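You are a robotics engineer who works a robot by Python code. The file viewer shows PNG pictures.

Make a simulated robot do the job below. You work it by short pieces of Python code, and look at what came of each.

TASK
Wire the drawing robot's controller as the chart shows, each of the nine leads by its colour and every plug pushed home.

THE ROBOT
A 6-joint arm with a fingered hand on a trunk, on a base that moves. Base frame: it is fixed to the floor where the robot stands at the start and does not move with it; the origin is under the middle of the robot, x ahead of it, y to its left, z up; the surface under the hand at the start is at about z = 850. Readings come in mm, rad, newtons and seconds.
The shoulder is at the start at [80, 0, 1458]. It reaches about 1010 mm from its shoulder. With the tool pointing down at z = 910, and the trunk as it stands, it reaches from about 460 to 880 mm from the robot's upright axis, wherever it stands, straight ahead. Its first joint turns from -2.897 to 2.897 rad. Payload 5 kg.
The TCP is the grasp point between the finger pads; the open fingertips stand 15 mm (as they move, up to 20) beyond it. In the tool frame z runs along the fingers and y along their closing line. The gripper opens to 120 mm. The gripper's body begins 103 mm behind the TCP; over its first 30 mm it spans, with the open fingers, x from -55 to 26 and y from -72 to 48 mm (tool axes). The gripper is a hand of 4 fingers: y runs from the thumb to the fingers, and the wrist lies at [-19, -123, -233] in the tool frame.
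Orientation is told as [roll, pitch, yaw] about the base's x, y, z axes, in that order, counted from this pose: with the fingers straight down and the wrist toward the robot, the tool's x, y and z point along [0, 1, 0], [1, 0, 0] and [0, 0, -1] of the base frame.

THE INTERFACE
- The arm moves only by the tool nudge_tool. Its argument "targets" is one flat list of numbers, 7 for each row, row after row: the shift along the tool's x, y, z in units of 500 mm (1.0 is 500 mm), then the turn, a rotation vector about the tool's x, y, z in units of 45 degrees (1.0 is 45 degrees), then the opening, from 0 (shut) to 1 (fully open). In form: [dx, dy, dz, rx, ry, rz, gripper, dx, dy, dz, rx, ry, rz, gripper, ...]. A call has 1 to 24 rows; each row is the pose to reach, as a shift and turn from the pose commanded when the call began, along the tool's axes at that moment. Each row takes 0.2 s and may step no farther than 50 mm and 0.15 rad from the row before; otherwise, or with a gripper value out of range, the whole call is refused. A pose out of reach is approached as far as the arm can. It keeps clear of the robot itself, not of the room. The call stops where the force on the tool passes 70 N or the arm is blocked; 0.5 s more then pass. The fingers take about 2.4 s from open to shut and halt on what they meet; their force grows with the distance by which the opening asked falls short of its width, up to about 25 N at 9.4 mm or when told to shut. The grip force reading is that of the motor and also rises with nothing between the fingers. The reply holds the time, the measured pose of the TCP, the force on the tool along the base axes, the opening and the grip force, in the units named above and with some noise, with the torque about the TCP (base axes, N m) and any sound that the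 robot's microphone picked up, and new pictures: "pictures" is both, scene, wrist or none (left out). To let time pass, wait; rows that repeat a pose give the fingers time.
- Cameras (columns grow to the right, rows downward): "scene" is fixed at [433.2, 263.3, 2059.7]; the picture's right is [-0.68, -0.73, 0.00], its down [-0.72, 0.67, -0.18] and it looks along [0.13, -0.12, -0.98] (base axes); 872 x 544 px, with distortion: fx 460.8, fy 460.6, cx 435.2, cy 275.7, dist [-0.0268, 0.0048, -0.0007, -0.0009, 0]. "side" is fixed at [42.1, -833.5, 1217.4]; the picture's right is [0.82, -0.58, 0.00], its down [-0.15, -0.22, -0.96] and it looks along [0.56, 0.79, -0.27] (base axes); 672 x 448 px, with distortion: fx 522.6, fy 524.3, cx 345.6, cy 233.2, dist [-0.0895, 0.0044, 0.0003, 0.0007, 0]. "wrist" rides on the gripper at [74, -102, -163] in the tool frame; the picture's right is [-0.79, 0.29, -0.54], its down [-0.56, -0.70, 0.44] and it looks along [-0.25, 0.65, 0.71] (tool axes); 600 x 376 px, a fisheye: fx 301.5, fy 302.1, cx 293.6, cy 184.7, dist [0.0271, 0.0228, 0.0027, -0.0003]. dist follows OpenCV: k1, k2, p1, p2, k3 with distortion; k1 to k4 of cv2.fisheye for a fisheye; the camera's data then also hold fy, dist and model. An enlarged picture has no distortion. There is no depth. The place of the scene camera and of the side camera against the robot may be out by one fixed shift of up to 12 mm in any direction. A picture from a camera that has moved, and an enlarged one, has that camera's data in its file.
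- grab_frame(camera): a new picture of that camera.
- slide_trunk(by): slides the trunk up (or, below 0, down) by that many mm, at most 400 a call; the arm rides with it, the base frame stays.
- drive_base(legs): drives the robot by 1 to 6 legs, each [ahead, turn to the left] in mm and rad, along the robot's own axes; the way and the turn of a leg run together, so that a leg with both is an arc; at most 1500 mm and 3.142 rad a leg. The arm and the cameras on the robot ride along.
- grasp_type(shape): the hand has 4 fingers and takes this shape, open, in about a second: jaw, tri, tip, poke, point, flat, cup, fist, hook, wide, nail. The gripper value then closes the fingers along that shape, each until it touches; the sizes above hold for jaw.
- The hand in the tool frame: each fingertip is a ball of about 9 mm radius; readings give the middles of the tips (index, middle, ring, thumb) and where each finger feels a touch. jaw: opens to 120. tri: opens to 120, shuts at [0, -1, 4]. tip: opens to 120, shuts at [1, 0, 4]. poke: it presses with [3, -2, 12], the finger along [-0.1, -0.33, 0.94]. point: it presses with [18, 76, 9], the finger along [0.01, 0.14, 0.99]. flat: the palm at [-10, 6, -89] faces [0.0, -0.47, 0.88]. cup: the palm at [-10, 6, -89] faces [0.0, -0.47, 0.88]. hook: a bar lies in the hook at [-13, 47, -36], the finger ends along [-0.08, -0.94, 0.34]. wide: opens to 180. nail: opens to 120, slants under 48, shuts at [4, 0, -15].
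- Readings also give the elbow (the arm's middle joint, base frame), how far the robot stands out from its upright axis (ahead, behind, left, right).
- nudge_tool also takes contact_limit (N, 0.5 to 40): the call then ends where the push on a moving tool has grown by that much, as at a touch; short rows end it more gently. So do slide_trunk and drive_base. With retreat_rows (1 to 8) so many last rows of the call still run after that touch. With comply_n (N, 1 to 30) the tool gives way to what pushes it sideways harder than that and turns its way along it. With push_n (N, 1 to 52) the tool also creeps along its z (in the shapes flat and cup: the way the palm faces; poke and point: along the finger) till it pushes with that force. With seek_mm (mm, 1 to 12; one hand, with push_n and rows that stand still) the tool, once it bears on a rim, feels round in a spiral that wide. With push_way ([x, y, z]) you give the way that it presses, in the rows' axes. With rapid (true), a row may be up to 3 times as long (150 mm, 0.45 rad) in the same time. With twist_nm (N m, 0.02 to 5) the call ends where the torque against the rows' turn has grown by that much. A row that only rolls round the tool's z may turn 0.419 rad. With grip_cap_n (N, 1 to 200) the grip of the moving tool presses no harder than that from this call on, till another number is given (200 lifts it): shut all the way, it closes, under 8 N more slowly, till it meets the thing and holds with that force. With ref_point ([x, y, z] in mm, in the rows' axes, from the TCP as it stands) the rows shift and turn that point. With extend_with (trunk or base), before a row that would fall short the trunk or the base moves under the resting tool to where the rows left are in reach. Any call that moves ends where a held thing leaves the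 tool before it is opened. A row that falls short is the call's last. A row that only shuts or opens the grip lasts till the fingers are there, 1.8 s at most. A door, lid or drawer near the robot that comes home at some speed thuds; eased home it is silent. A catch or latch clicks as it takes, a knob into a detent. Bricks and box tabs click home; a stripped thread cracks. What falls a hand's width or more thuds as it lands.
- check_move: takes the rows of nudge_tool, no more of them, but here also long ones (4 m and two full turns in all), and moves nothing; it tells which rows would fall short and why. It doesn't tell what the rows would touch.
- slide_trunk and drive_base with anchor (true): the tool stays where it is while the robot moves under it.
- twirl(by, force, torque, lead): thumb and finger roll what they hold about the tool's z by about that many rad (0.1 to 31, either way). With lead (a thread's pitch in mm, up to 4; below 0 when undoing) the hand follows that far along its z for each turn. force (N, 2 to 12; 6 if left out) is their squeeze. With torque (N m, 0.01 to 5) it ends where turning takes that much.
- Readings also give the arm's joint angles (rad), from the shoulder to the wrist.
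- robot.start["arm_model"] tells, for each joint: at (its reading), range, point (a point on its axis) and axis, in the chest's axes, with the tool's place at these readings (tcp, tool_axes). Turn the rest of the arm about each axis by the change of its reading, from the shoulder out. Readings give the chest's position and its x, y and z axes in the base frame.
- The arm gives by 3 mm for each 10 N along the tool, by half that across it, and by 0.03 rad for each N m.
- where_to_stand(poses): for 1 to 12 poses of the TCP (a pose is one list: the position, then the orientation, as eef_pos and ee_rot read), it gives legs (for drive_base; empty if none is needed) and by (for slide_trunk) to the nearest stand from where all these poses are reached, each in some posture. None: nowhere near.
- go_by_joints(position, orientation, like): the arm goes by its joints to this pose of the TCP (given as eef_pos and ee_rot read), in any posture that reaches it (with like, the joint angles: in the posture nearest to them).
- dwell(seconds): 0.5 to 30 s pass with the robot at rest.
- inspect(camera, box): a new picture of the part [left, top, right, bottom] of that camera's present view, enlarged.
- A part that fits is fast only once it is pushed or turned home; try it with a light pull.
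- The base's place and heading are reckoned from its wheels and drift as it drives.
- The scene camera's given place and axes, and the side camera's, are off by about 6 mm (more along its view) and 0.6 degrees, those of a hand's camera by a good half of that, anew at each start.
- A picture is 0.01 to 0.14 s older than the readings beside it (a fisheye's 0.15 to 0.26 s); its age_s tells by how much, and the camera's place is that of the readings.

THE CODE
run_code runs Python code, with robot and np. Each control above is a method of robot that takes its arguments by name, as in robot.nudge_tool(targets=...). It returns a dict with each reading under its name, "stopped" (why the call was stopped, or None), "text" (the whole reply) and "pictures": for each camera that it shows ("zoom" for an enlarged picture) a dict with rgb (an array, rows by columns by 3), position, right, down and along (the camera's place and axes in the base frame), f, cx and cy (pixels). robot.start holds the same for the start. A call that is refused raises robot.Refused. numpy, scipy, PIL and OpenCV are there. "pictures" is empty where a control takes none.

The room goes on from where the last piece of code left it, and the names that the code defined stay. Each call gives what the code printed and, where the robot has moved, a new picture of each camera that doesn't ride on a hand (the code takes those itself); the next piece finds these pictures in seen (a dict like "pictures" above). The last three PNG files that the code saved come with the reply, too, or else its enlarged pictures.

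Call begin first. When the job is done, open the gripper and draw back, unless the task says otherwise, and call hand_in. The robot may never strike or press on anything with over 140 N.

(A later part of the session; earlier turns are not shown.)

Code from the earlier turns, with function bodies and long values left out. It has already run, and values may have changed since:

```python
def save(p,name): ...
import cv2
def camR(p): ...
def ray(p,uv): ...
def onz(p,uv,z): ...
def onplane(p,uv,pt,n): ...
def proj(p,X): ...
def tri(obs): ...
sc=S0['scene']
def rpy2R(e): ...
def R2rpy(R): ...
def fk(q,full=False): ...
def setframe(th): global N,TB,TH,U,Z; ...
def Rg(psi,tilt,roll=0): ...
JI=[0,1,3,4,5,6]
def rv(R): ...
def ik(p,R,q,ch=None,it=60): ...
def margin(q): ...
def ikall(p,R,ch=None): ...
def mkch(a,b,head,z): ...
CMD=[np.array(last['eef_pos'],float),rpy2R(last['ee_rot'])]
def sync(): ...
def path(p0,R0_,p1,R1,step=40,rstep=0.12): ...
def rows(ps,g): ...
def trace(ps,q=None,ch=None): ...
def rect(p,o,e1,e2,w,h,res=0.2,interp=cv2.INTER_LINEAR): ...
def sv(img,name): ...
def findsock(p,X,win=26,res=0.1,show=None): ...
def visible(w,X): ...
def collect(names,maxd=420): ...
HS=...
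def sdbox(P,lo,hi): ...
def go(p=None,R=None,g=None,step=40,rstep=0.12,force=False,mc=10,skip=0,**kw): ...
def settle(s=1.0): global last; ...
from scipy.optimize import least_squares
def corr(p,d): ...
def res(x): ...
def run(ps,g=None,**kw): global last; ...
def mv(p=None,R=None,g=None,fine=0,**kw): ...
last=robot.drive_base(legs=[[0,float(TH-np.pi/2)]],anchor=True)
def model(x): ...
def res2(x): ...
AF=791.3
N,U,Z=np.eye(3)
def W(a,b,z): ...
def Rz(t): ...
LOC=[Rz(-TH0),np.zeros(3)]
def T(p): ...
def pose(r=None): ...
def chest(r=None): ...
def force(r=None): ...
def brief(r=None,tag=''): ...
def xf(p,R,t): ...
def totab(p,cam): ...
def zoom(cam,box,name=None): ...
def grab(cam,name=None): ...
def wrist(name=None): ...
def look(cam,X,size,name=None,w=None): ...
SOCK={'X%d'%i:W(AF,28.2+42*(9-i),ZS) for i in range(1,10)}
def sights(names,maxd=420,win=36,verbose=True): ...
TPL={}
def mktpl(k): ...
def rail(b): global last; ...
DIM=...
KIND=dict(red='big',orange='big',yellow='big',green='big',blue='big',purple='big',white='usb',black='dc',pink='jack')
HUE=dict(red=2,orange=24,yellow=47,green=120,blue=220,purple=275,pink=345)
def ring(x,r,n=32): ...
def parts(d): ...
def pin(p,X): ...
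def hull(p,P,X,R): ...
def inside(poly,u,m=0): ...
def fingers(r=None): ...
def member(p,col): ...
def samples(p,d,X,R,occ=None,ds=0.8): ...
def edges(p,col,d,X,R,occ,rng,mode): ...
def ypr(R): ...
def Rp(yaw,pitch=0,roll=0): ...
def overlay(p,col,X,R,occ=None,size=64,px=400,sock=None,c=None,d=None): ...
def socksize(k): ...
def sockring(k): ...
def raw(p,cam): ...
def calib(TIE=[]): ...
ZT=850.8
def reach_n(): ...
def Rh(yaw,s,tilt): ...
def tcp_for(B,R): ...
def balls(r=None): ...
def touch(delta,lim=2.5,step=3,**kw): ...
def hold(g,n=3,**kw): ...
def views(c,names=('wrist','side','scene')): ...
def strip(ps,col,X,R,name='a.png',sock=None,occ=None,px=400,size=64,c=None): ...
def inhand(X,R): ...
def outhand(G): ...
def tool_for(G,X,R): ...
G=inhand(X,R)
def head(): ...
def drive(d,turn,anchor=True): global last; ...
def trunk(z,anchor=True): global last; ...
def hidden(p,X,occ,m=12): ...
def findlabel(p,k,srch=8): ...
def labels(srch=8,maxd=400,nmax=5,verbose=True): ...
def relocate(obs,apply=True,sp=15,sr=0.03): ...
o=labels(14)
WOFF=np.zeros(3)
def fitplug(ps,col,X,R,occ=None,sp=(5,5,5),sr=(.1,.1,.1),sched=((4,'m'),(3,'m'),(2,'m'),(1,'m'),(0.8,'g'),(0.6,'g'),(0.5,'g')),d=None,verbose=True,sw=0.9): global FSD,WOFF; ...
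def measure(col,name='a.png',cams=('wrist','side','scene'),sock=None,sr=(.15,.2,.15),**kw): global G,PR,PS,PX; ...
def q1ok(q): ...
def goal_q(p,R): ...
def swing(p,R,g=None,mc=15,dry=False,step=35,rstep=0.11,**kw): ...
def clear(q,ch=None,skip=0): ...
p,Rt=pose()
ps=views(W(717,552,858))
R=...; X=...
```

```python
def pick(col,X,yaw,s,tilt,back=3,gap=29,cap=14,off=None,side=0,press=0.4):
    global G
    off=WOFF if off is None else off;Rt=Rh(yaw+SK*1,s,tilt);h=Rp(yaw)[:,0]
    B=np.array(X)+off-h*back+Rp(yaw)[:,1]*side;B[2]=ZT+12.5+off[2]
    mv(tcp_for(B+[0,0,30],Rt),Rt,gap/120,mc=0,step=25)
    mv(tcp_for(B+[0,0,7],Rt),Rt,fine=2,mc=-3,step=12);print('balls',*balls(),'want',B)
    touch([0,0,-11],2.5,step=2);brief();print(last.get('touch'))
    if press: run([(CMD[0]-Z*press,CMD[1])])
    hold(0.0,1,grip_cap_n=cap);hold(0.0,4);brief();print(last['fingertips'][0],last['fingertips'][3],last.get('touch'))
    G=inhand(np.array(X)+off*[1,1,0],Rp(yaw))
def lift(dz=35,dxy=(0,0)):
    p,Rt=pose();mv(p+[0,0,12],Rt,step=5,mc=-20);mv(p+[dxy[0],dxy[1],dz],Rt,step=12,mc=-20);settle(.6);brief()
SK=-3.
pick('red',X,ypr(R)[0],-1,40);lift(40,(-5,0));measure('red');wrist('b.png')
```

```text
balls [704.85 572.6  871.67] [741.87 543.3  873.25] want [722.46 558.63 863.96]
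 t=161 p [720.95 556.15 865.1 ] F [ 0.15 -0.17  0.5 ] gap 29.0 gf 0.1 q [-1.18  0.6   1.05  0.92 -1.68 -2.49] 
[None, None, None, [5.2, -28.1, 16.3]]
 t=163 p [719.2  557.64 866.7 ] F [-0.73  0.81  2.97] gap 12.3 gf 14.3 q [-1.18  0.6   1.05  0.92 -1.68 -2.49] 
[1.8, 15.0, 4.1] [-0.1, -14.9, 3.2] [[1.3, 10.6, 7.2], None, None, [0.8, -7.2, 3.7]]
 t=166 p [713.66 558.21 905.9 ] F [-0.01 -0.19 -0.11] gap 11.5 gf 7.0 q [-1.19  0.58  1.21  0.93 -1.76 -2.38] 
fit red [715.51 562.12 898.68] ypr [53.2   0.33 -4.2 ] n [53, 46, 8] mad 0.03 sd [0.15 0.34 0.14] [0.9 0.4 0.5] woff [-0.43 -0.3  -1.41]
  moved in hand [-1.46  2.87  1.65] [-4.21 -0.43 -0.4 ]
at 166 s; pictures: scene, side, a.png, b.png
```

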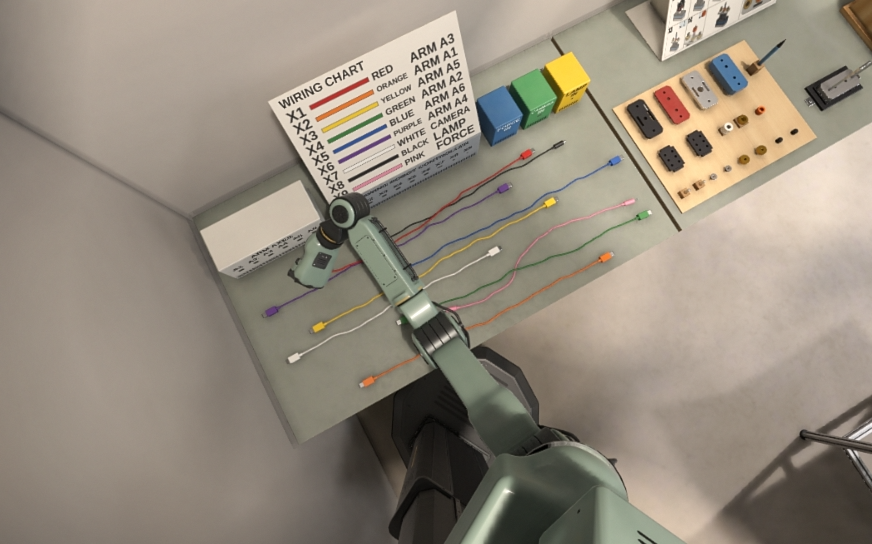

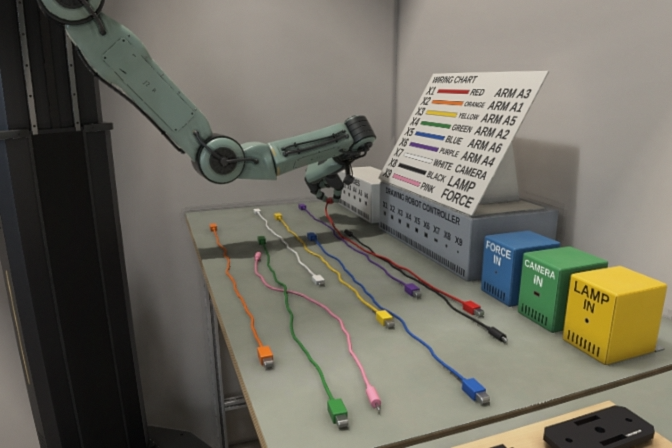

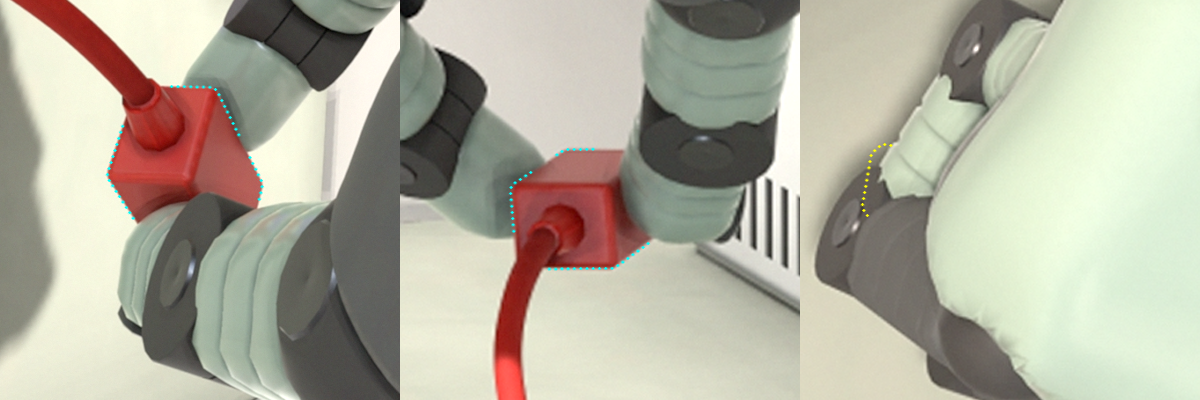

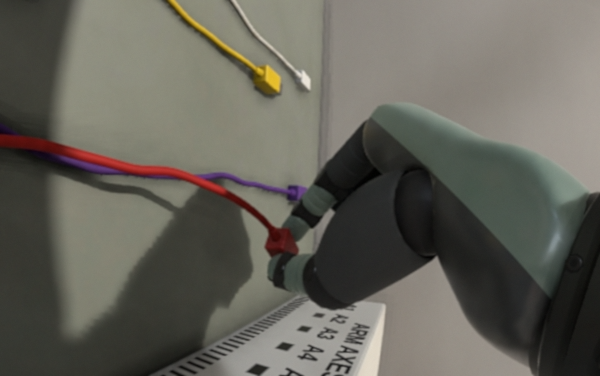

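```python
def standoff(col,k,gap): d=DIM[KIND[col]];return SOCK[k]-[d['L']/2+d['nl']+gap,0,0]
def tiperr(col,k):
    d=DIM[KIND[col]];e=PX+PR[:,0]*(d['L']/2+d['nl'])-SOCK[k];print('  TIP-SOCKET',e,'ypr',ypr(PR));return e
def aim(col,k,gap,R=None,**kw):
    R=np.eye(3) if R is None else R
    if DIM[KIND[col]].get('round'): R=R@Rp(0,0,ypr(outhand(G)[1])[2])
    kw.setdefault('mc',0);kw.setdefault('step',12);kw.setdefault('rstep',0.06)
    return mv(*tool_for(G,standoff(col,k,gap),R),**kw)
aim('red','A3',35);aim('red','A3',8,fine=1);settle();brief()
measure('red',sock='A3');tiperr('red','A3')
```

```text
t=174 p [752.9 609.4 907.8] F [ 0.14 -0.07 -0.24] gap 11.7 gf 6.2 q [-1.41  0.36  1.55  0.48 -1.07 -1.44] 
fit red [756.97 609.98 899.86] ypr [-2.44  6.73 -1.17] n [50, 61, 30] mad 0.08 sd [0.16 0.24 0.14] [0.8 0.4 0.7] woff [ 0.18  0.22 -0.75]
  moved in hand [-0.12 -0.83 -0.77] [-1.54 -6.79 -2.31]
  TIP-SOCKET [-7.54 -3.38  2.12] ypr [-2.44  6.73 -1.17]
at 175 s; pictures: scene, side, a.png
```

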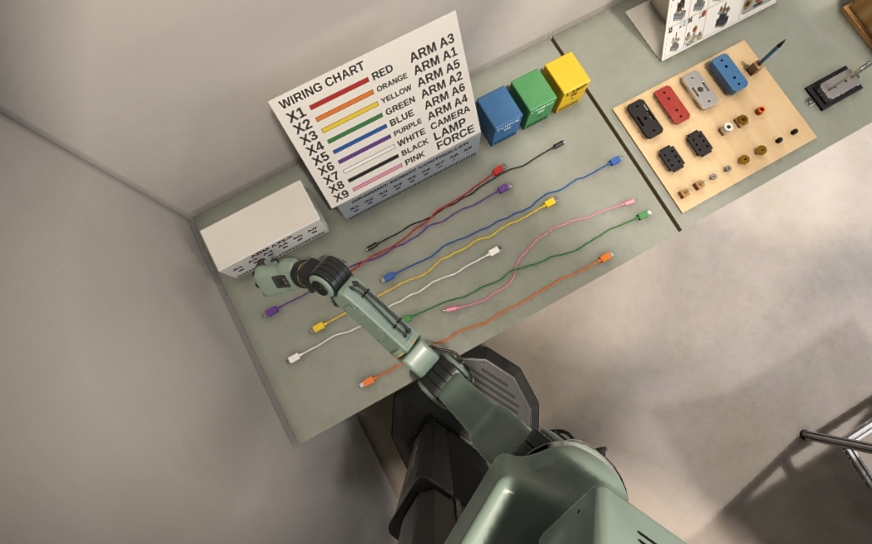

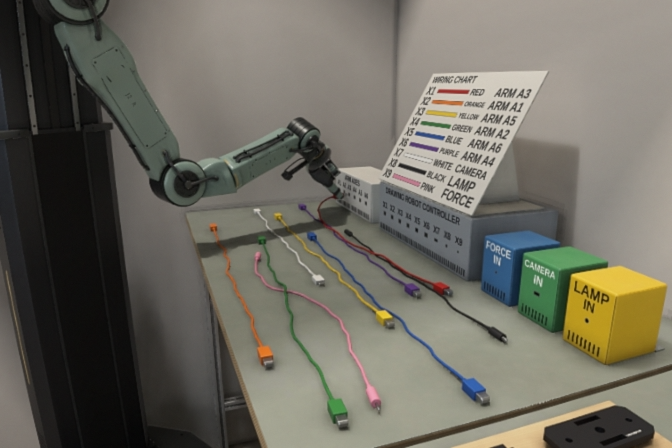

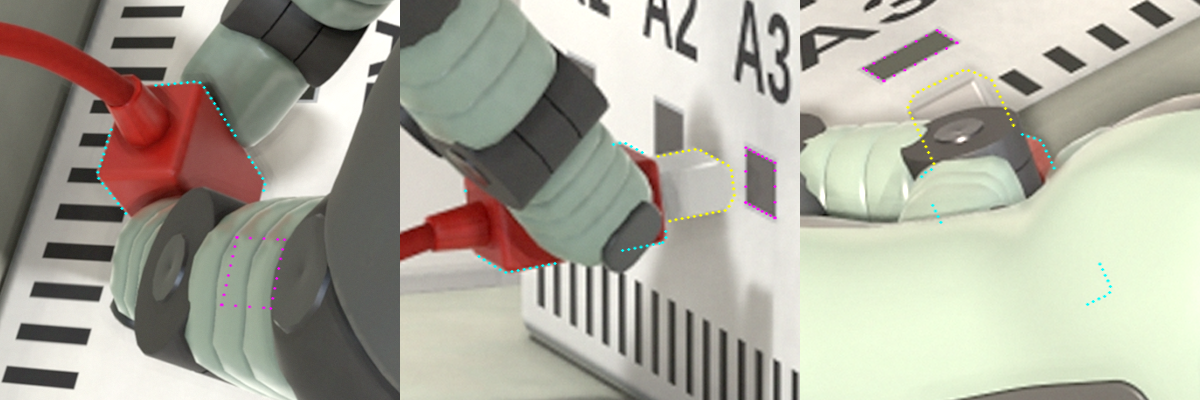

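```python
def measure(col,name='a.png',cams=('wrist','side','scene'),sock=None,sr=(.15,.2,.15),lab=None,**kw):
    global G,PX,PR,PS
    X1,R1=outhand(G);PS=views(X1+R1[:,0]*5,cams);occ=fingers();sw=1.0
    if (sock is not None) if lab is None else lab:
        o=labels(5,maxd=300,nmax=3,verbose=False)
        if len(o)>=2:
            Rr,t=relocate(o,False,sp=2,sr=0.002);PS[0]=xf(PS[0],Rr,t);sw=0.25 if len(o)>2 else 0.4
    PX,PR=fitplug(PS,col,X1,R1,occ,sr=sr,sw=sw,**kw)
    G2=inhand(PX,PR);print('  moved in hand',R1.T@(PX-X1),np.degrees(rv(R1.T@PR)));G=G2
    if name: strip(PS,col,PX,PR,name,sock,occ)
    if sock: tiperr(col,sock)
    return PX,PR
hold(0.0,5,grip_cap_n=25);brief();measure('red',sock='A3')
settle(4);brief();measure('red','b.png',sock='A3');wrist('c.png')
```

```text
t=176 p [752.9 609.4 907.8] F [0.08 0.26 0.04] gap 11.7 gf 11.2 q [-1.41  0.36  1.55  0.48 -1.07 -1.44] 
fit red [756.83 609.46 899.97] ypr [-0.55  6.74 -0.84] n [48, 59, 28] mad 0.09 sd [0.17 0.24 0.13] [0.8 0.4 0.7] woff [ 0.6   0.63 -0.6 ]
  moved in hand [-0.11 -0.53  0.12] [ 0.55 -0.04  1.87]
  TIP-SOCKET [-7.66 -3.01  2.24] ypr [-0.55  6.74 -0.84]
 t=180 p [752.9 609.4 907.8] F [0.1  0.01 0.03] gap 11.6 gf 10.8 q [-1.41  0.36  1.55  0.48 -1.07 -1.44] 
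fit red [756.72 609.77 900.06] ypr [-1.37  6.9  -1.55] n [53, 62, 32] mad 0.09 sd [0.15 0.21 0.13] [0.8 0.4 0.7] woff [ 0.69  0.63 -0.6 ]
  moved in hand [-0.1   0.31  0.11] [-0.8  -0.14 -0.81]
  TIP-SOCKET [-7.78 -3.08  2.41] ypr [-1.37  6.9  -1.55]
at 181 s; pictures: scene, side, a.png, b.png, c.png
```

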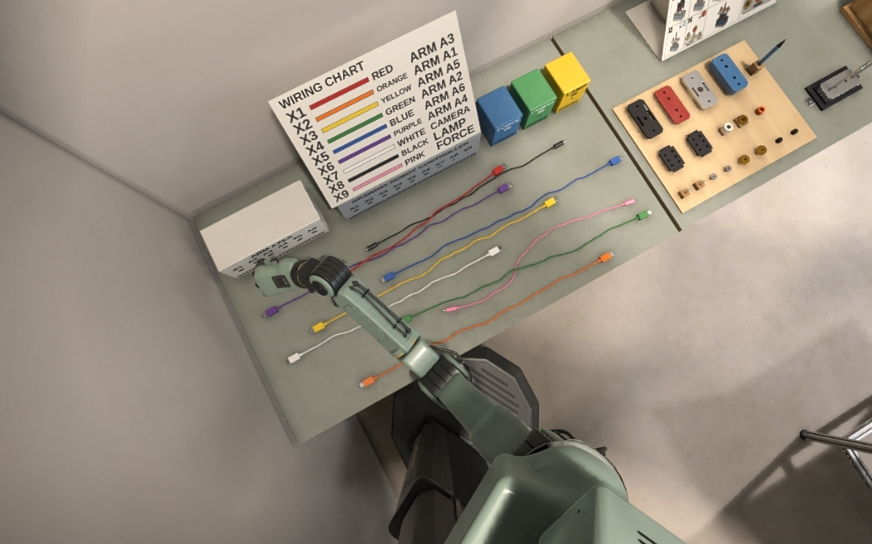

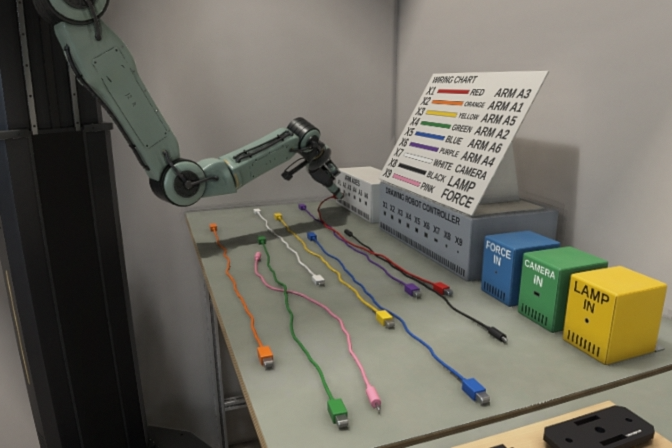

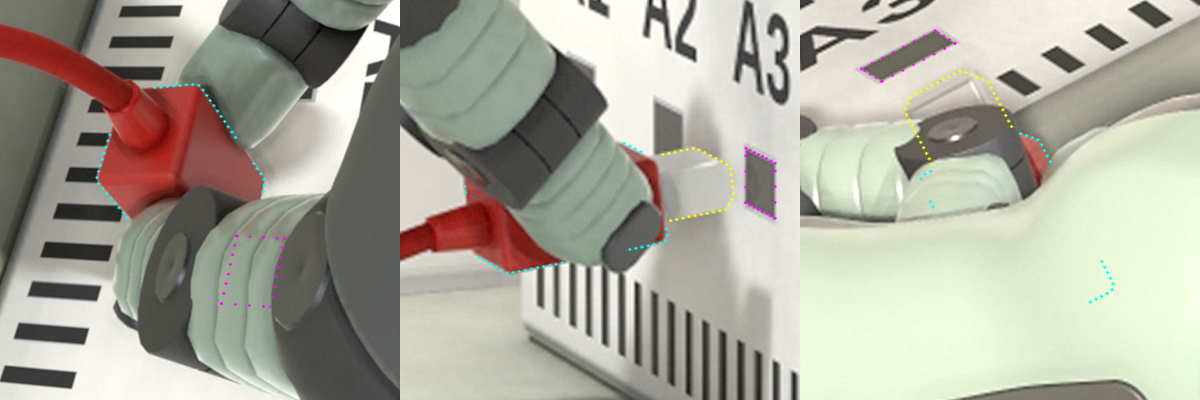

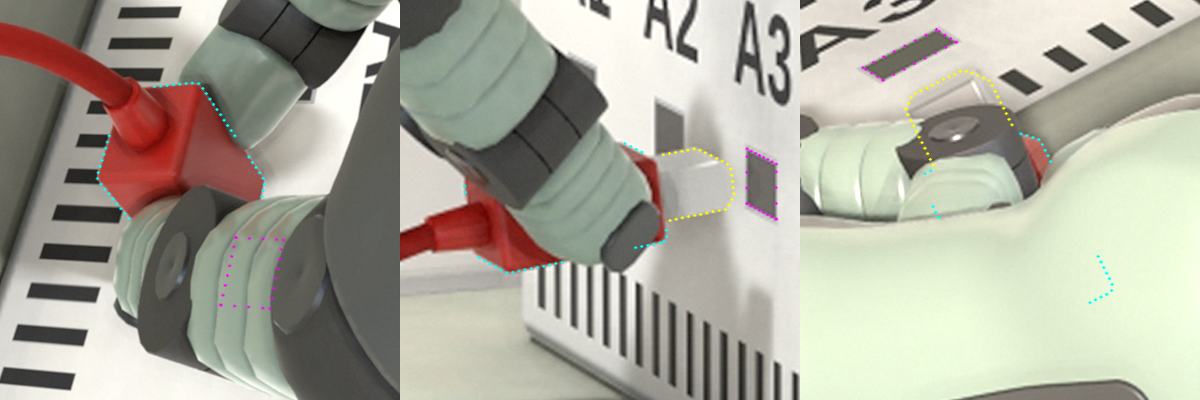

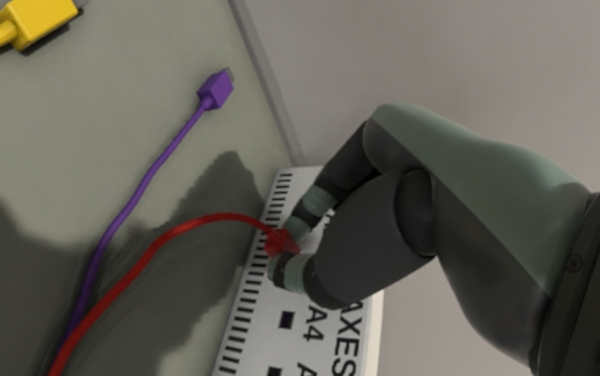

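```python
aim('red','A3',8);aim('red','A3',3,fine=1);settle();brief();measure('red',sock='A3');print(reach_n())
```

```text
t=186 p [756.92 609.46 908.7 ] F [-0.01 -0.34 -0.04] gap 11.5 gf 11.1 q [-1.38  0.43  1.48  0.56 -1.18 -1.42] 
fit red [759.65 611.49 901.21] ypr [-1.63  1.71  0.66] n [48, 59, 22] mad 0.09 sd [0.15 0.22 0.14] [1.  0.4 0.7] woff [ 0.48 -0.41 -1.72]
  moved in hand [-0.11  1.32  0.63] [ 0.46 -1.79 -1.75]
  TIP-SOCKET [-4.67 -1.49  1.12] ypr [-1.63  1.71  0.66]
34.37881000000016
at 187 s; pictures: scene, side, a.png
```

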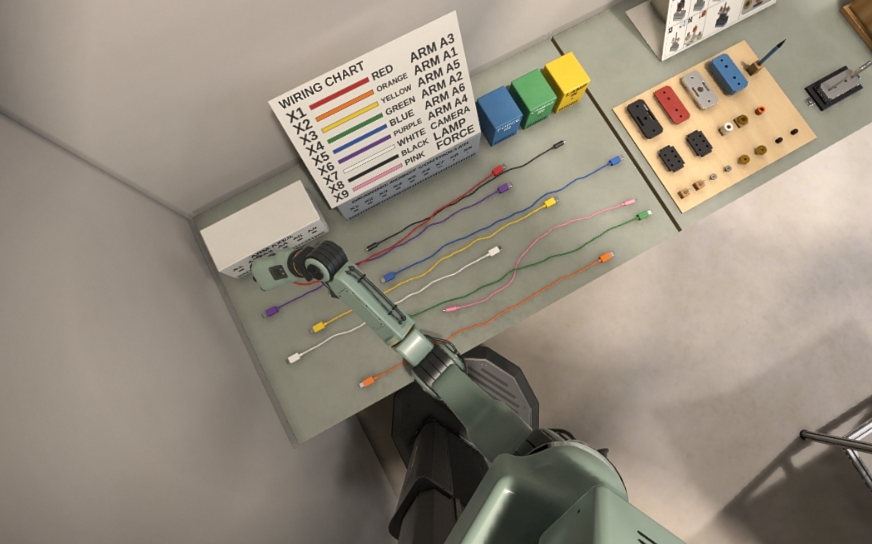

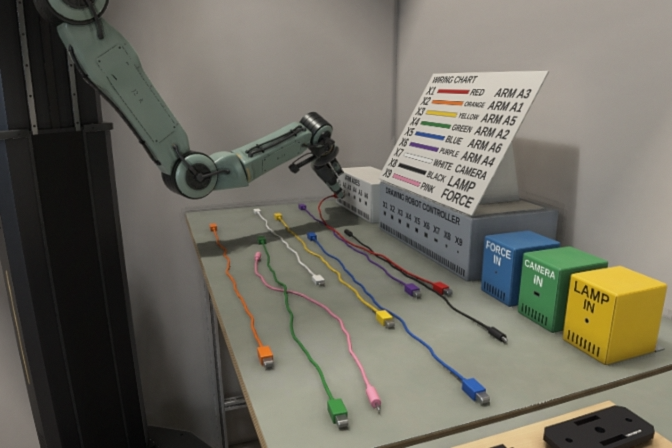

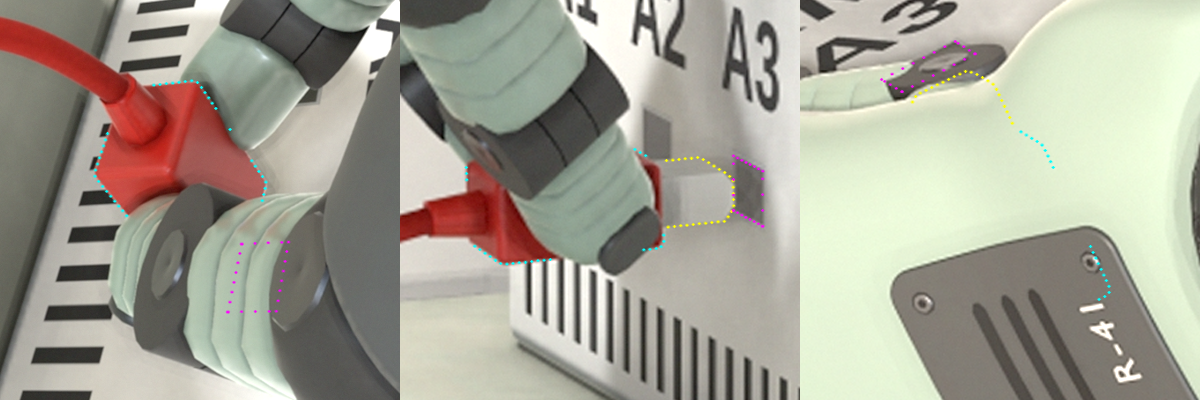

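```python
def shift(d,**kw):
    return run([(CMD[0]+np.array(d,float),CMD[1])]*3,**kw)
def feed(n,step=1.5,lim=8,verbose=True):
    for i in range(n):
        shift([step,0,0]);f=force()
        if verbose: print('   p',pose()[0],'F',f,'gap',last['finger_gap'],'gf',last['gripper_force'])
        if np.linalg.norm(f)>lim or last['stopped']: break
sync();p0=pose()[0];shift([1.5,1.3,-1.0]);print(pose()[0]-p0)
feed(12,1.5,8);measure('red',sock='A3',cams=('wrist','side'),lab=False)
```

```text
[ 1.77  2.24 -0.5 ]
   p [757.57 612.02 907.1 ] F [-0.25 -0.02 -0.44] gap 11.6 gf 11.9
   p [761.12 610.81 909.3 ] F [0.22 0.16 0.27] gap 11.7 gf 11.4
   p [762.08 611.07 908.7 ] F [-0.21 -0.15 -0.05] gap 12.1 gf 11.4
   p [765.38 611.14 909.3 ] F [-1.54  1.02 -0.31] gap 11.9 gf 13.0
   p [765.45 611.26 908.5 ] F [-2.08 -0.08 -0.18] gap 10.7 gf 11.5
   p [767.15 612.24 908.4 ] F [-3.28  0.57  0.  ] gap 10.4 gf 24.6
   p [768.88 611.98 909.5 ] F [-3.41  0.74  0.06] gap 10.0 gf 25.4
   p [769.3  611.58 909.4 ] F [-4.49  0.52 -0.75] gap 9.9 gf 24.6
   p [770.05 611.89 909.1 ] F [-5.72 -0.3  -0.39] gap 10.0 gf 24.8
   p [770.84 612.   909.7 ] F [-7.92  0.02 -0.5 ] gap 10.0 gf 24.4
   p [771.38 611.94 909.3 ] F [-10.11  -0.76   0.06] gap 10.0 gf 24.6
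fit red [773.42 615.12 900.61] ypr [-0.85 -1.09  1.72] n [43, 44] mad 0.03 sd [0.46 1.18 0.28] [1.1 0.5 0.9] woff [ 0.03 -0.2  -0.91]
  moved in hand [-0.7   1.13 -1.17] [1.17 2.48 0.7 ]
  TIP-SOCKET [ 9.12  2.51 -0.8 ] ypr [-0.85 -1.09  1.72]
at 198 s; pictures: scene, side, a.png
```

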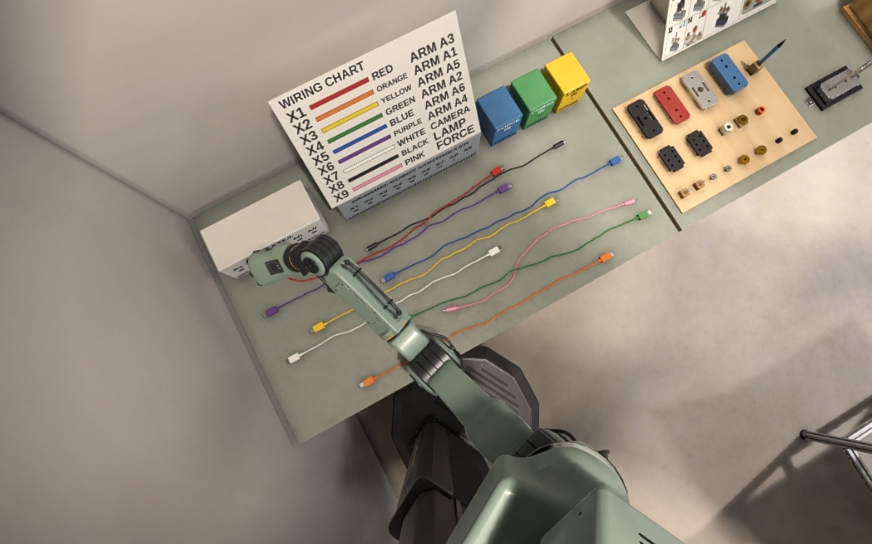

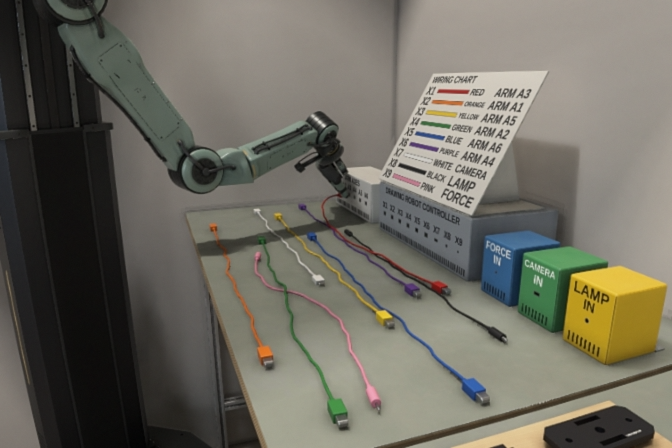

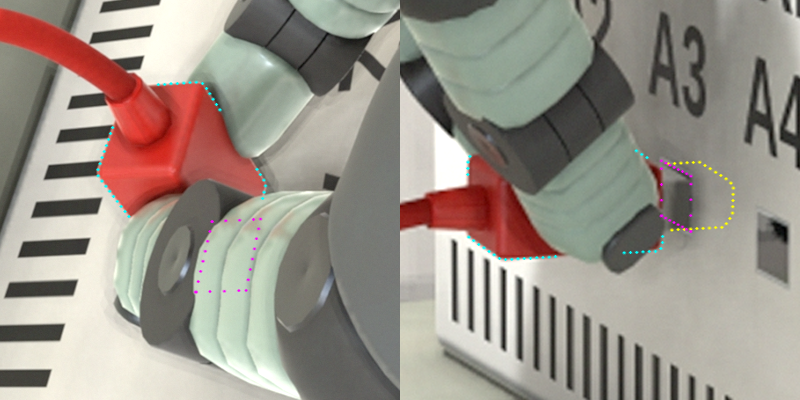

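```python
print(last.get('touch'),last['fingertips'],last['torque'])
look('side',SOCK['A3']+[-10,0,35],150,'b.png')
feed(8,1.5,20);print(last.get('touch'),last['torque']);measure('red',sock='A3',cams=('wrist','side'),lab=False)
```

```text
[[1.4, 8.2, 4.9], None, None, [1.9, -8.2, 3.6]] [[2.4, 13.8, 5.0], [-10.7, -2.3, -70.3], [-32.8, -5.6, -78.4], [1.8, -15.4, 2.6]] [-0.01, 0.09, 0.02]
   p [771.39 612.67 910.1 ] F [-11.88  -0.42   0.39] gap 11.1 gf 25.2
   p [772.49 612.03 909.1 ] F [-13.04   0.36   0.8 ] gap 11.2 gf 24.6
  >> heard: snap
   p [775.93 612.35 909.1 ] F [-12.28   0.27   0.57] gap 10.9 gf 25.0
   p [777.16 612.78 910.6 ] F [-13.28   0.19   0.79] gap 10.9 gf 24.8
   p [777.28 612.71 910.5 ] F [-15.05  -0.01   1.83] gap 10.9 gf 25.7
   p [777.57 612.79 910.6 ] F [-16.97  -1.57   1.95] gap 10.9 gf 24.9
   p [776.83 613.63 911.1 ] F [-19.02  -2.79   2.97] gap 10.9 gf 25.1
   p [777.02 613.68 911.1 ] F [-21.09  -3.35   3.1 ] gap 10.9 gf 24.9
[[1.4, 7.1, 3.9], None, [-37.6, 19.9, -33.9], [2.6, -9.4, 4.1]] [-0.04, -0.22, 0.13]
fit red [778.71 614.7  900.93] ypr [-0.75 -1.34  1.98] n [48, 43] mad 0.04 sd [0.48 1.19 0.29] [1.  0.8 1.2] woff [ 0.65 -0.59 -1.07]
  moved in hand [-0.37 -2.22 -1.43] [ 0.27  0.69 -0.23]
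  TIP-SOCKET [14.4   2.13 -0.6 ] ypr [-0.75 -1.34  1.98]
at 204 s; pictures: scene, side, b.png, a.png
```

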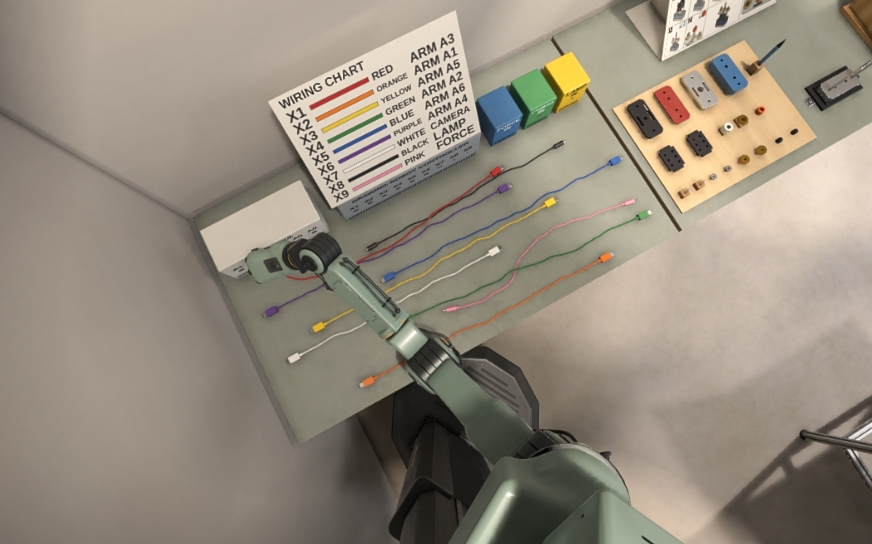

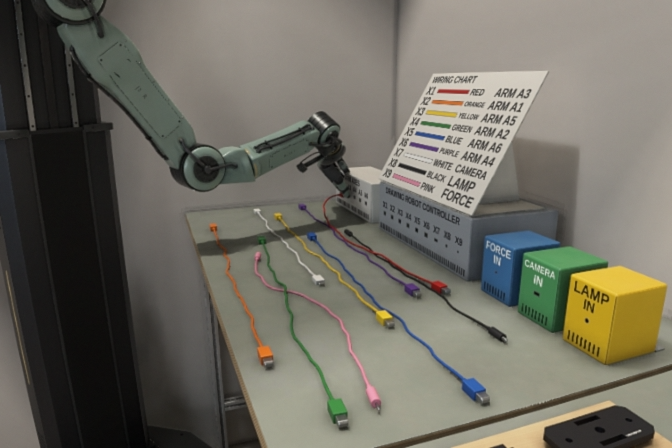

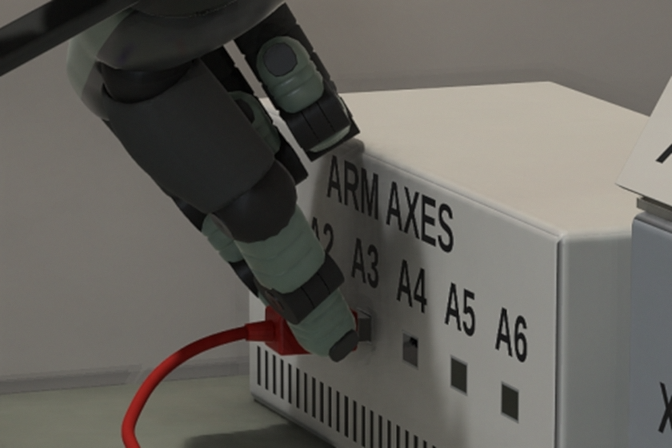

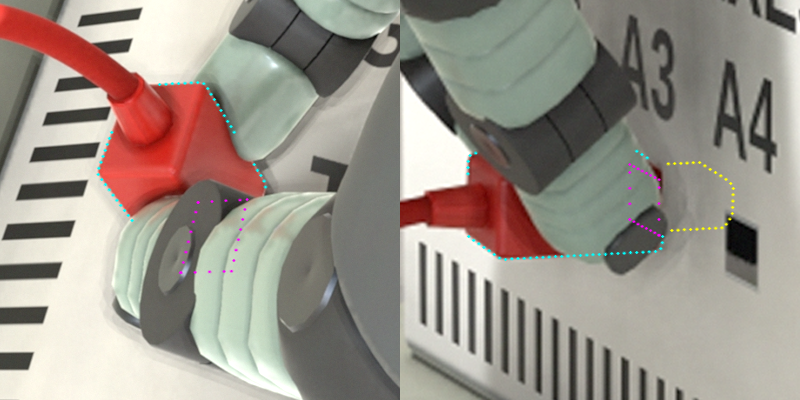

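```python
def relax(target=0,tol=1.2,n=5):
    for i in range(n):
        f=force()-[target,0,0]
        if np.linalg.norm(f)<tol: break
        shift(f*[0.38,0.25,0.3]);print('   relax',pose()[0],force())
def release(gap=24,back=45,up=25):
    hold(gap/120,1);hold(gap/120,2);brief();p,Rt=pose();sync()
    go(p+[-12,0,8],Rt,step=5,force=True);go(p+[-back,0,up],Rt,step=15,force=True)
def seated(col,k,name='a.png',cams=('wrist','side','scene')):
    X=standoff(col,k,-DIM[KIND[col]]['nl']);ps=views(X,cams);occ=fingers()
    X2,R2=fitplug(ps,col,X,np.eye(3),occ,sp=(3,.4,.4),sr=(.03,.03,.03),sched=((2,'m'),(1,'m'),(.8,'g'),(.6,'g')) if col in HUE else ((1.5,'g'),(1,'g'),(.8,'g'),(.6,'g')))
    print('  SEAT',col,k,X2-X)
    if name: strip(ps,col,X2,R2,name,occ=occ)
    return X2-X
relax();relax(3);relax();release();mv(W(660,560,980),Rh(0,-1,45));settle();seated('red','A3')
```

```text
relax [776.15 612.3  910.1 ] [-5.46  2.28  0.78]
   relax [776.03 612.37 910.1 ] [-3.66  1.08 -0.35]
   relax [777.83 612.24 911.2 ] [0.98 0.15 0.33]
   relax [776.33 613.18 908.4 ] [-1.28  0.82 -0.12]
   relax [776.04 613.1  908.5 ] [ 3.61  1.12 -2.2 ]
   relax [776.01 613.2  908.4 ] [ 3.86  0.82 -0.77]
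   relax [776.01 613.2  908.4 ] [ 3.66  0.52 -0.87]
   relax [776.18 612.21 907.8 ] [ 2.82 -0.67  0.39]
   relax [776.27 612.23 907.8 ] [1.3  0.01 0.64]
   relax [776.27 612.23 907.8 ] [0.39 0.22 1.45]
   relax [776.61 612.53 908.1 ] [-1.17 -0.81 -0.13]
   relax [776.58 612.63 908.1 ] [-0.55 -0.51  0.04]
 t=215 p [775.64 612.27 910.4 ] F [-1.36 -0.06  1.44] gap 22.9 gf 0.0 q [-1.37  0.48  1.4   0.56 -1.15 -1.44] 
fit red [777.   612.71 900.79] ypr [ 0.09 -0.91  1.8 ] n [92, 92, 102] mad 0.09 sd [0.12 0.07 0.07] [0.4 0.2 0.3] woff [ 0.86  0.35 -1.27]
  SEAT red A3 [-0.3   0.5  -0.11]
at 220 s; pictures: scene, side, a.png
```

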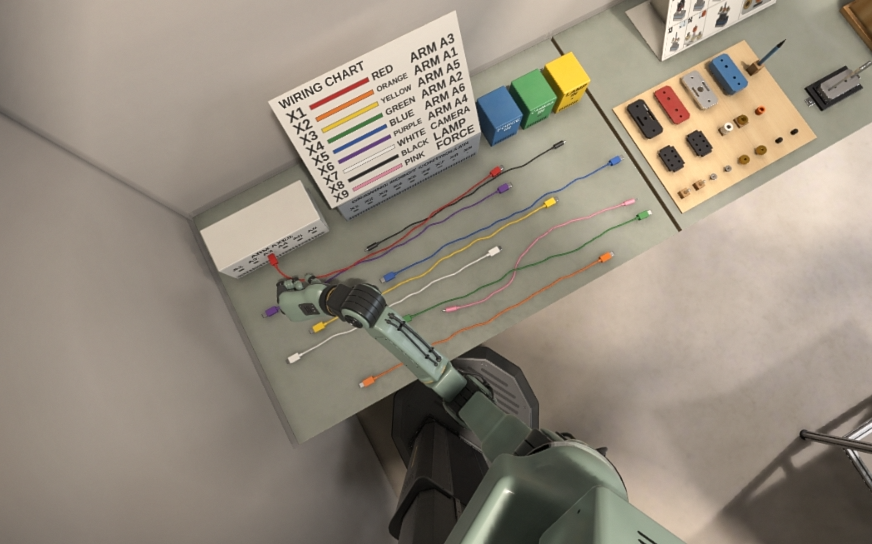

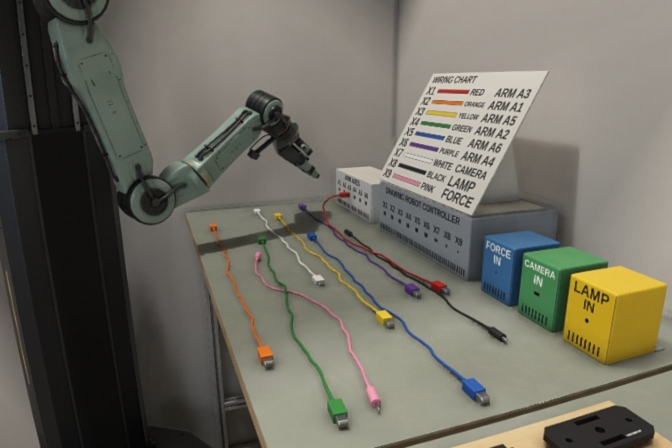

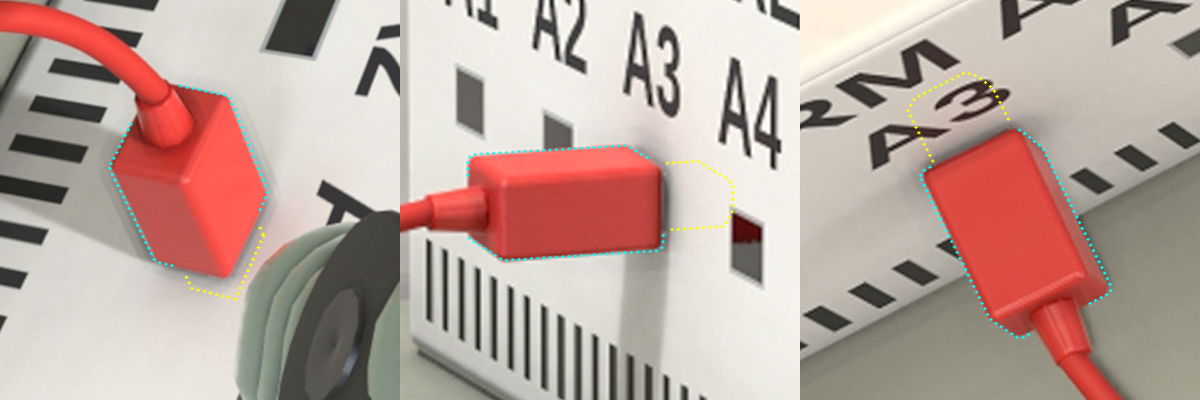

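```python
WIDE=((8,'m'),(6,'m'),(4,'m'),(3,'m'),(2,'m'),(1,'m'),(0.8,'g'),(0.6,'g'))
def spot(col,uv,yaw,name='a.png'):
    d=DIM[KIND[col]];X=onz(totab(sc,'scene'),uv,ZT+d['H']/2);p=look('scene',X,130)
    X,R=fitplug([p],col,X,Rp(yaw),sp=(8,8,.05),sr=(.01,.01,.4),sched=WIDE)
    if name: sv(np.hstack([overlay(p,col,X,R),overlay(p,col,X,R,size=130)]),name)
    return X,R
def hover(col,X,R,s,tilt,name='b.png',up=60,backoff=35):
    yaw=ypr(R)[0];Rt=Rh(yaw+SK,s,tilt);swing(tcp_for(X-Rp(yaw)[:,0]*backoff+[0,0,up],Rt),Rt,29/120);settle(.8);brief()
    ps=views(X);occ=fingers();X,R=fitplug(ps,col,X,R,occ,sp=(2,2,1.5),sr=(.1,.1,.1),sw=2.0);strip(ps,col,X,R,name,occ=occ)
    return X,R
X,R=spot('red',(498,171),-90)
print(chest()[0],[q[JI] for q in ikall(tcp_for(X,Rh(-90,-1,46)),Rh(-90,-1,46))])
X,R=hover('red',X,R,-1,46)
```

```text
fit red [720.51 -23.97 857.8 ] ypr [-82.51  -0.2    0.33] n [128] mad 0.10 sd [0.07 0.13 0.05] [0.5 0.5 0.3] woff [0. 0. 0.]
[  92.94  381.63 1382.2 ] [array([-0.71,  0.31,  1.47, -0.43, -0.88, -0.53]), array([-0.71,  0.31,  1.47,  2.71,  0.88,  2.61])]
swing 20 ((13.8, 'chart', 7), 1, 0) to q [-0.75  0.28  1.69 -0.34 -1.04 -0.66]
 t=226 p [717.64  12.32 919.3 ] F [ 0.29  0.16 -0.14] gap 26.0 gf 0.0 q [-0.74  0.28  1.69 -0.34 -1.04 -0.66] 
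fit red [720.55 -24.03 857.76] ypr [-82.91   0.17   0.12] n [102, 98, 106] mad 0.07 sd [0.07 0.1  0.08] [0.5 0.2 0.2] woff [-0.13 -1.17 -1.48]
at 226 s; pictures: scene, side, a.png, b.png
```

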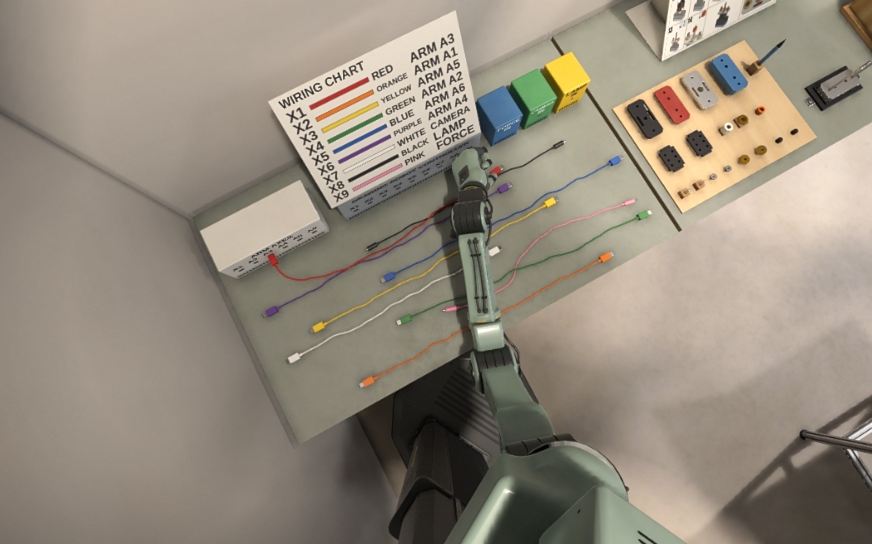

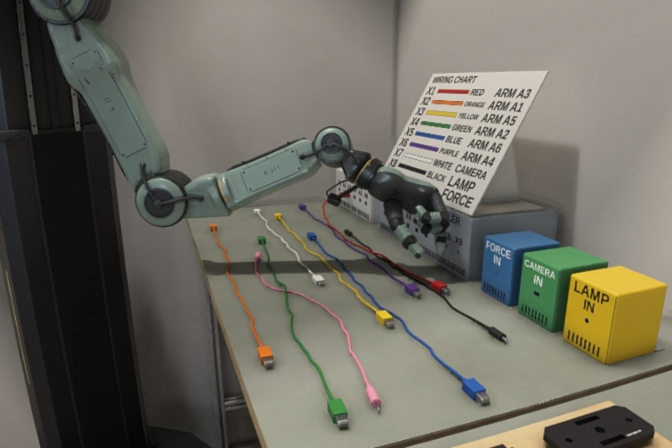

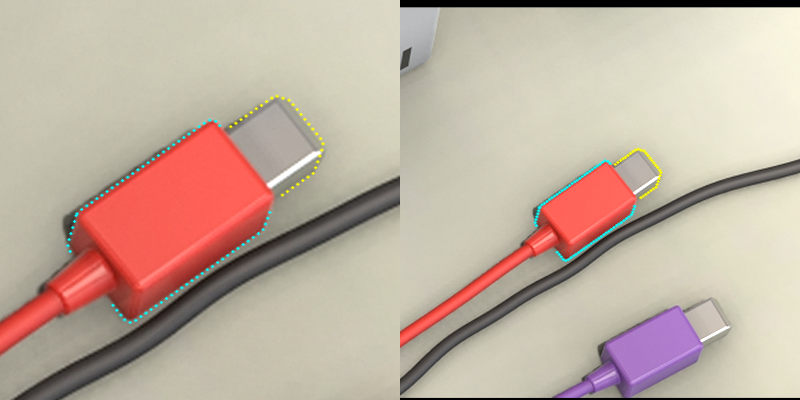

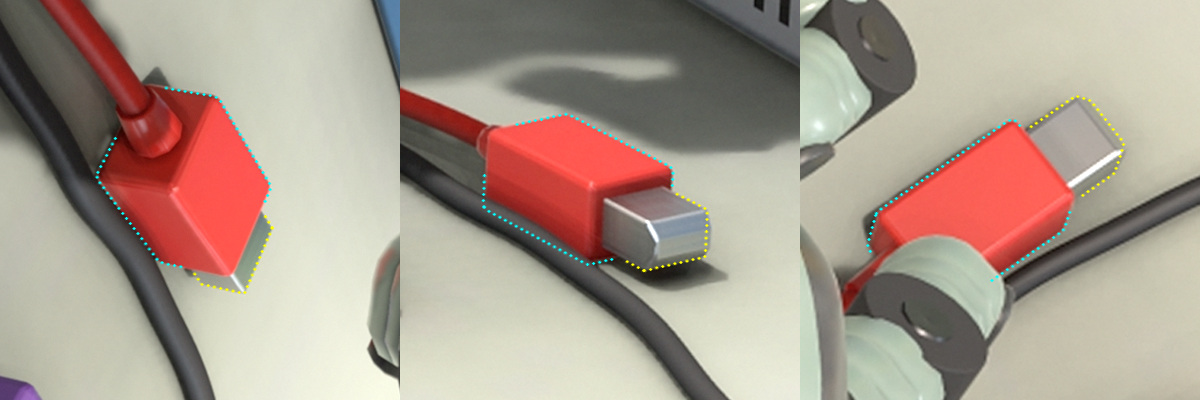

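```python
pick('red',X,ypr(R)[0],-1,46,back=4,gap=27,cap=25);lift(40,(-8,5));measure('red')
```

```text
balls [743.2  -21.27 868.01] [695.96 -23.82 869.55] want [719.93 -21.22 861.82]
  >> stopped in row 6: the force on the tool changed by as much as was asked; the commanded pose now lies on the row's line, as far along as the tool got
 t=232 p [719.51 -19.3  864.5 ] F [0.67 0.6  0.6 ] gap 25.5 gf 0.1 q [-0.69  0.28  1.51 -0.34 -0.86 -0.64] STOP: stopped in row 6: the force on the tool changed by as much as was asked; the commanded pose now lies on the row's line, as far along as the tool got
[[4.4, 24.4, 16.2], None, None, None]
 t=234 p [719.45 -18.69 864.7 ] F [1.18 0.36 3.5 ] gap 6.0 gf 25.2 q [-0.69  0.28  1.51 -0.34 -0.86 -0.64] 
[2.0, 15.1, 6.3] [-0.9, -13.6, 4.3] [[0.8, 9.9, 7.0], None, None, [-0.5, -6.6, 3.3]]
 t=237 p [711.51 -15.05 903.6 ] F [-0.2  -0.34  0.17] gap 5.6 gf 11.2 q [-0.69  0.28  1.64 -0.31 -0.98 -0.69] 
fit red [712.58 -20.7  897.08] ypr [-83.14   0.08  -6.5 ] n [49, 85, 70] mad 0.07 sd [0.12 0.11 0.1 ] [0.6 0.3 0.4] woff [ 0.81 -0.31  0.25]
  moved in hand [-0.8   0.22  0.44] [-6.28 -0.24 -0.3 ]
at 237 s; pictures: scene, side, a.png
```

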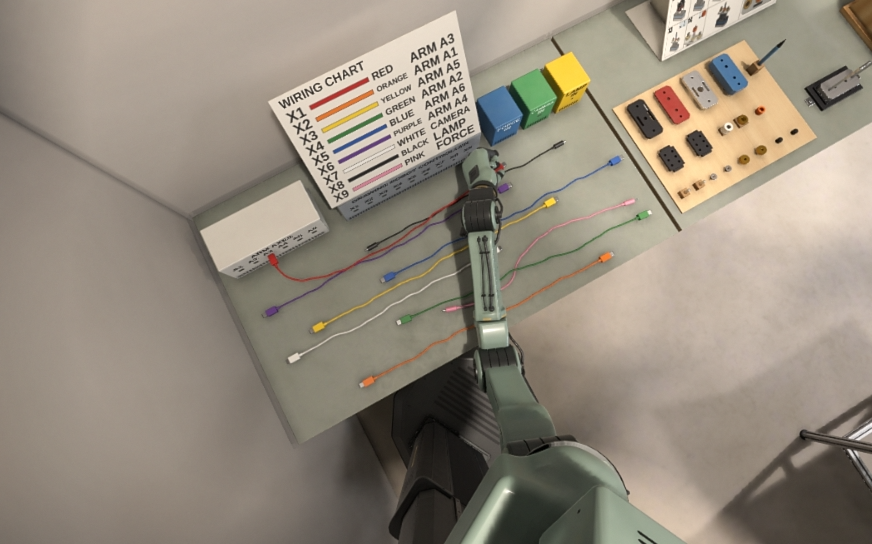

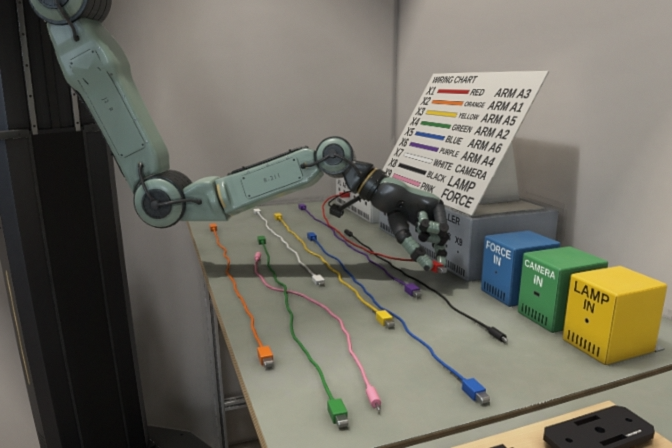

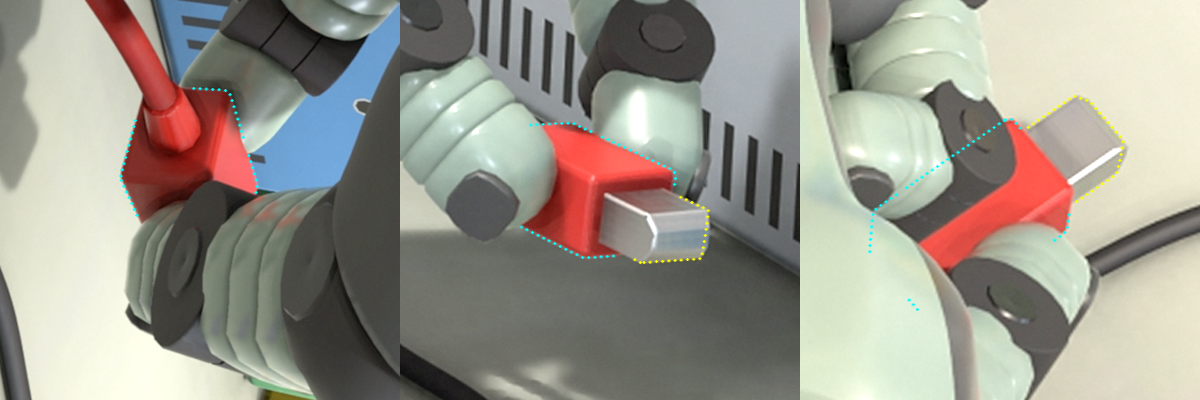

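```python
def carry(X,yaw,**kw):
    kw.setdefault('step',20);kw.setdefault('rstep',0.07)
    mv(*tool_for(G,X,Rp(yaw)),**kw);brief()
carry(W(700,120,925),-40);carry(W(715,364,925),0)
aim('red','X1',20);settle();measure('red',sock='X1');wrist('b.png')
```

```text
t=240 p [693.   125.42 932.9 ] F [-0.46 -0.23 -0.4 ] gap 5.3 gf 10.7 q [-0.59  0.09  1.93  0.58 -1.11 -1.55] 
 t=242 p [709.51 360.8  929.9 ] F [-0.03  0.51  1.3 ] gap 5.2 gf 11.1 q [-0.88  0.16  1.84  0.85 -1.35 -1.85] 
fit red [743.32 363.1  901.25] ypr [ 0.93 -0.53  0.33] n [47, 49, 27] mad 0.07 sd [0.14 0.23 0.12] [0.7 0.4 0.6] woff [ 0.75  0.02 -0.11]
  moved in hand [ 0.15 -1.8  -0.41] [-0.18  0.62  1.08]
  TIP-SOCKET [-20.99  -0.67   0.1 ] ypr [ 0.93 -0.53  0.33]
at 245 s; pictures: scene, side, a.png, b.png
```

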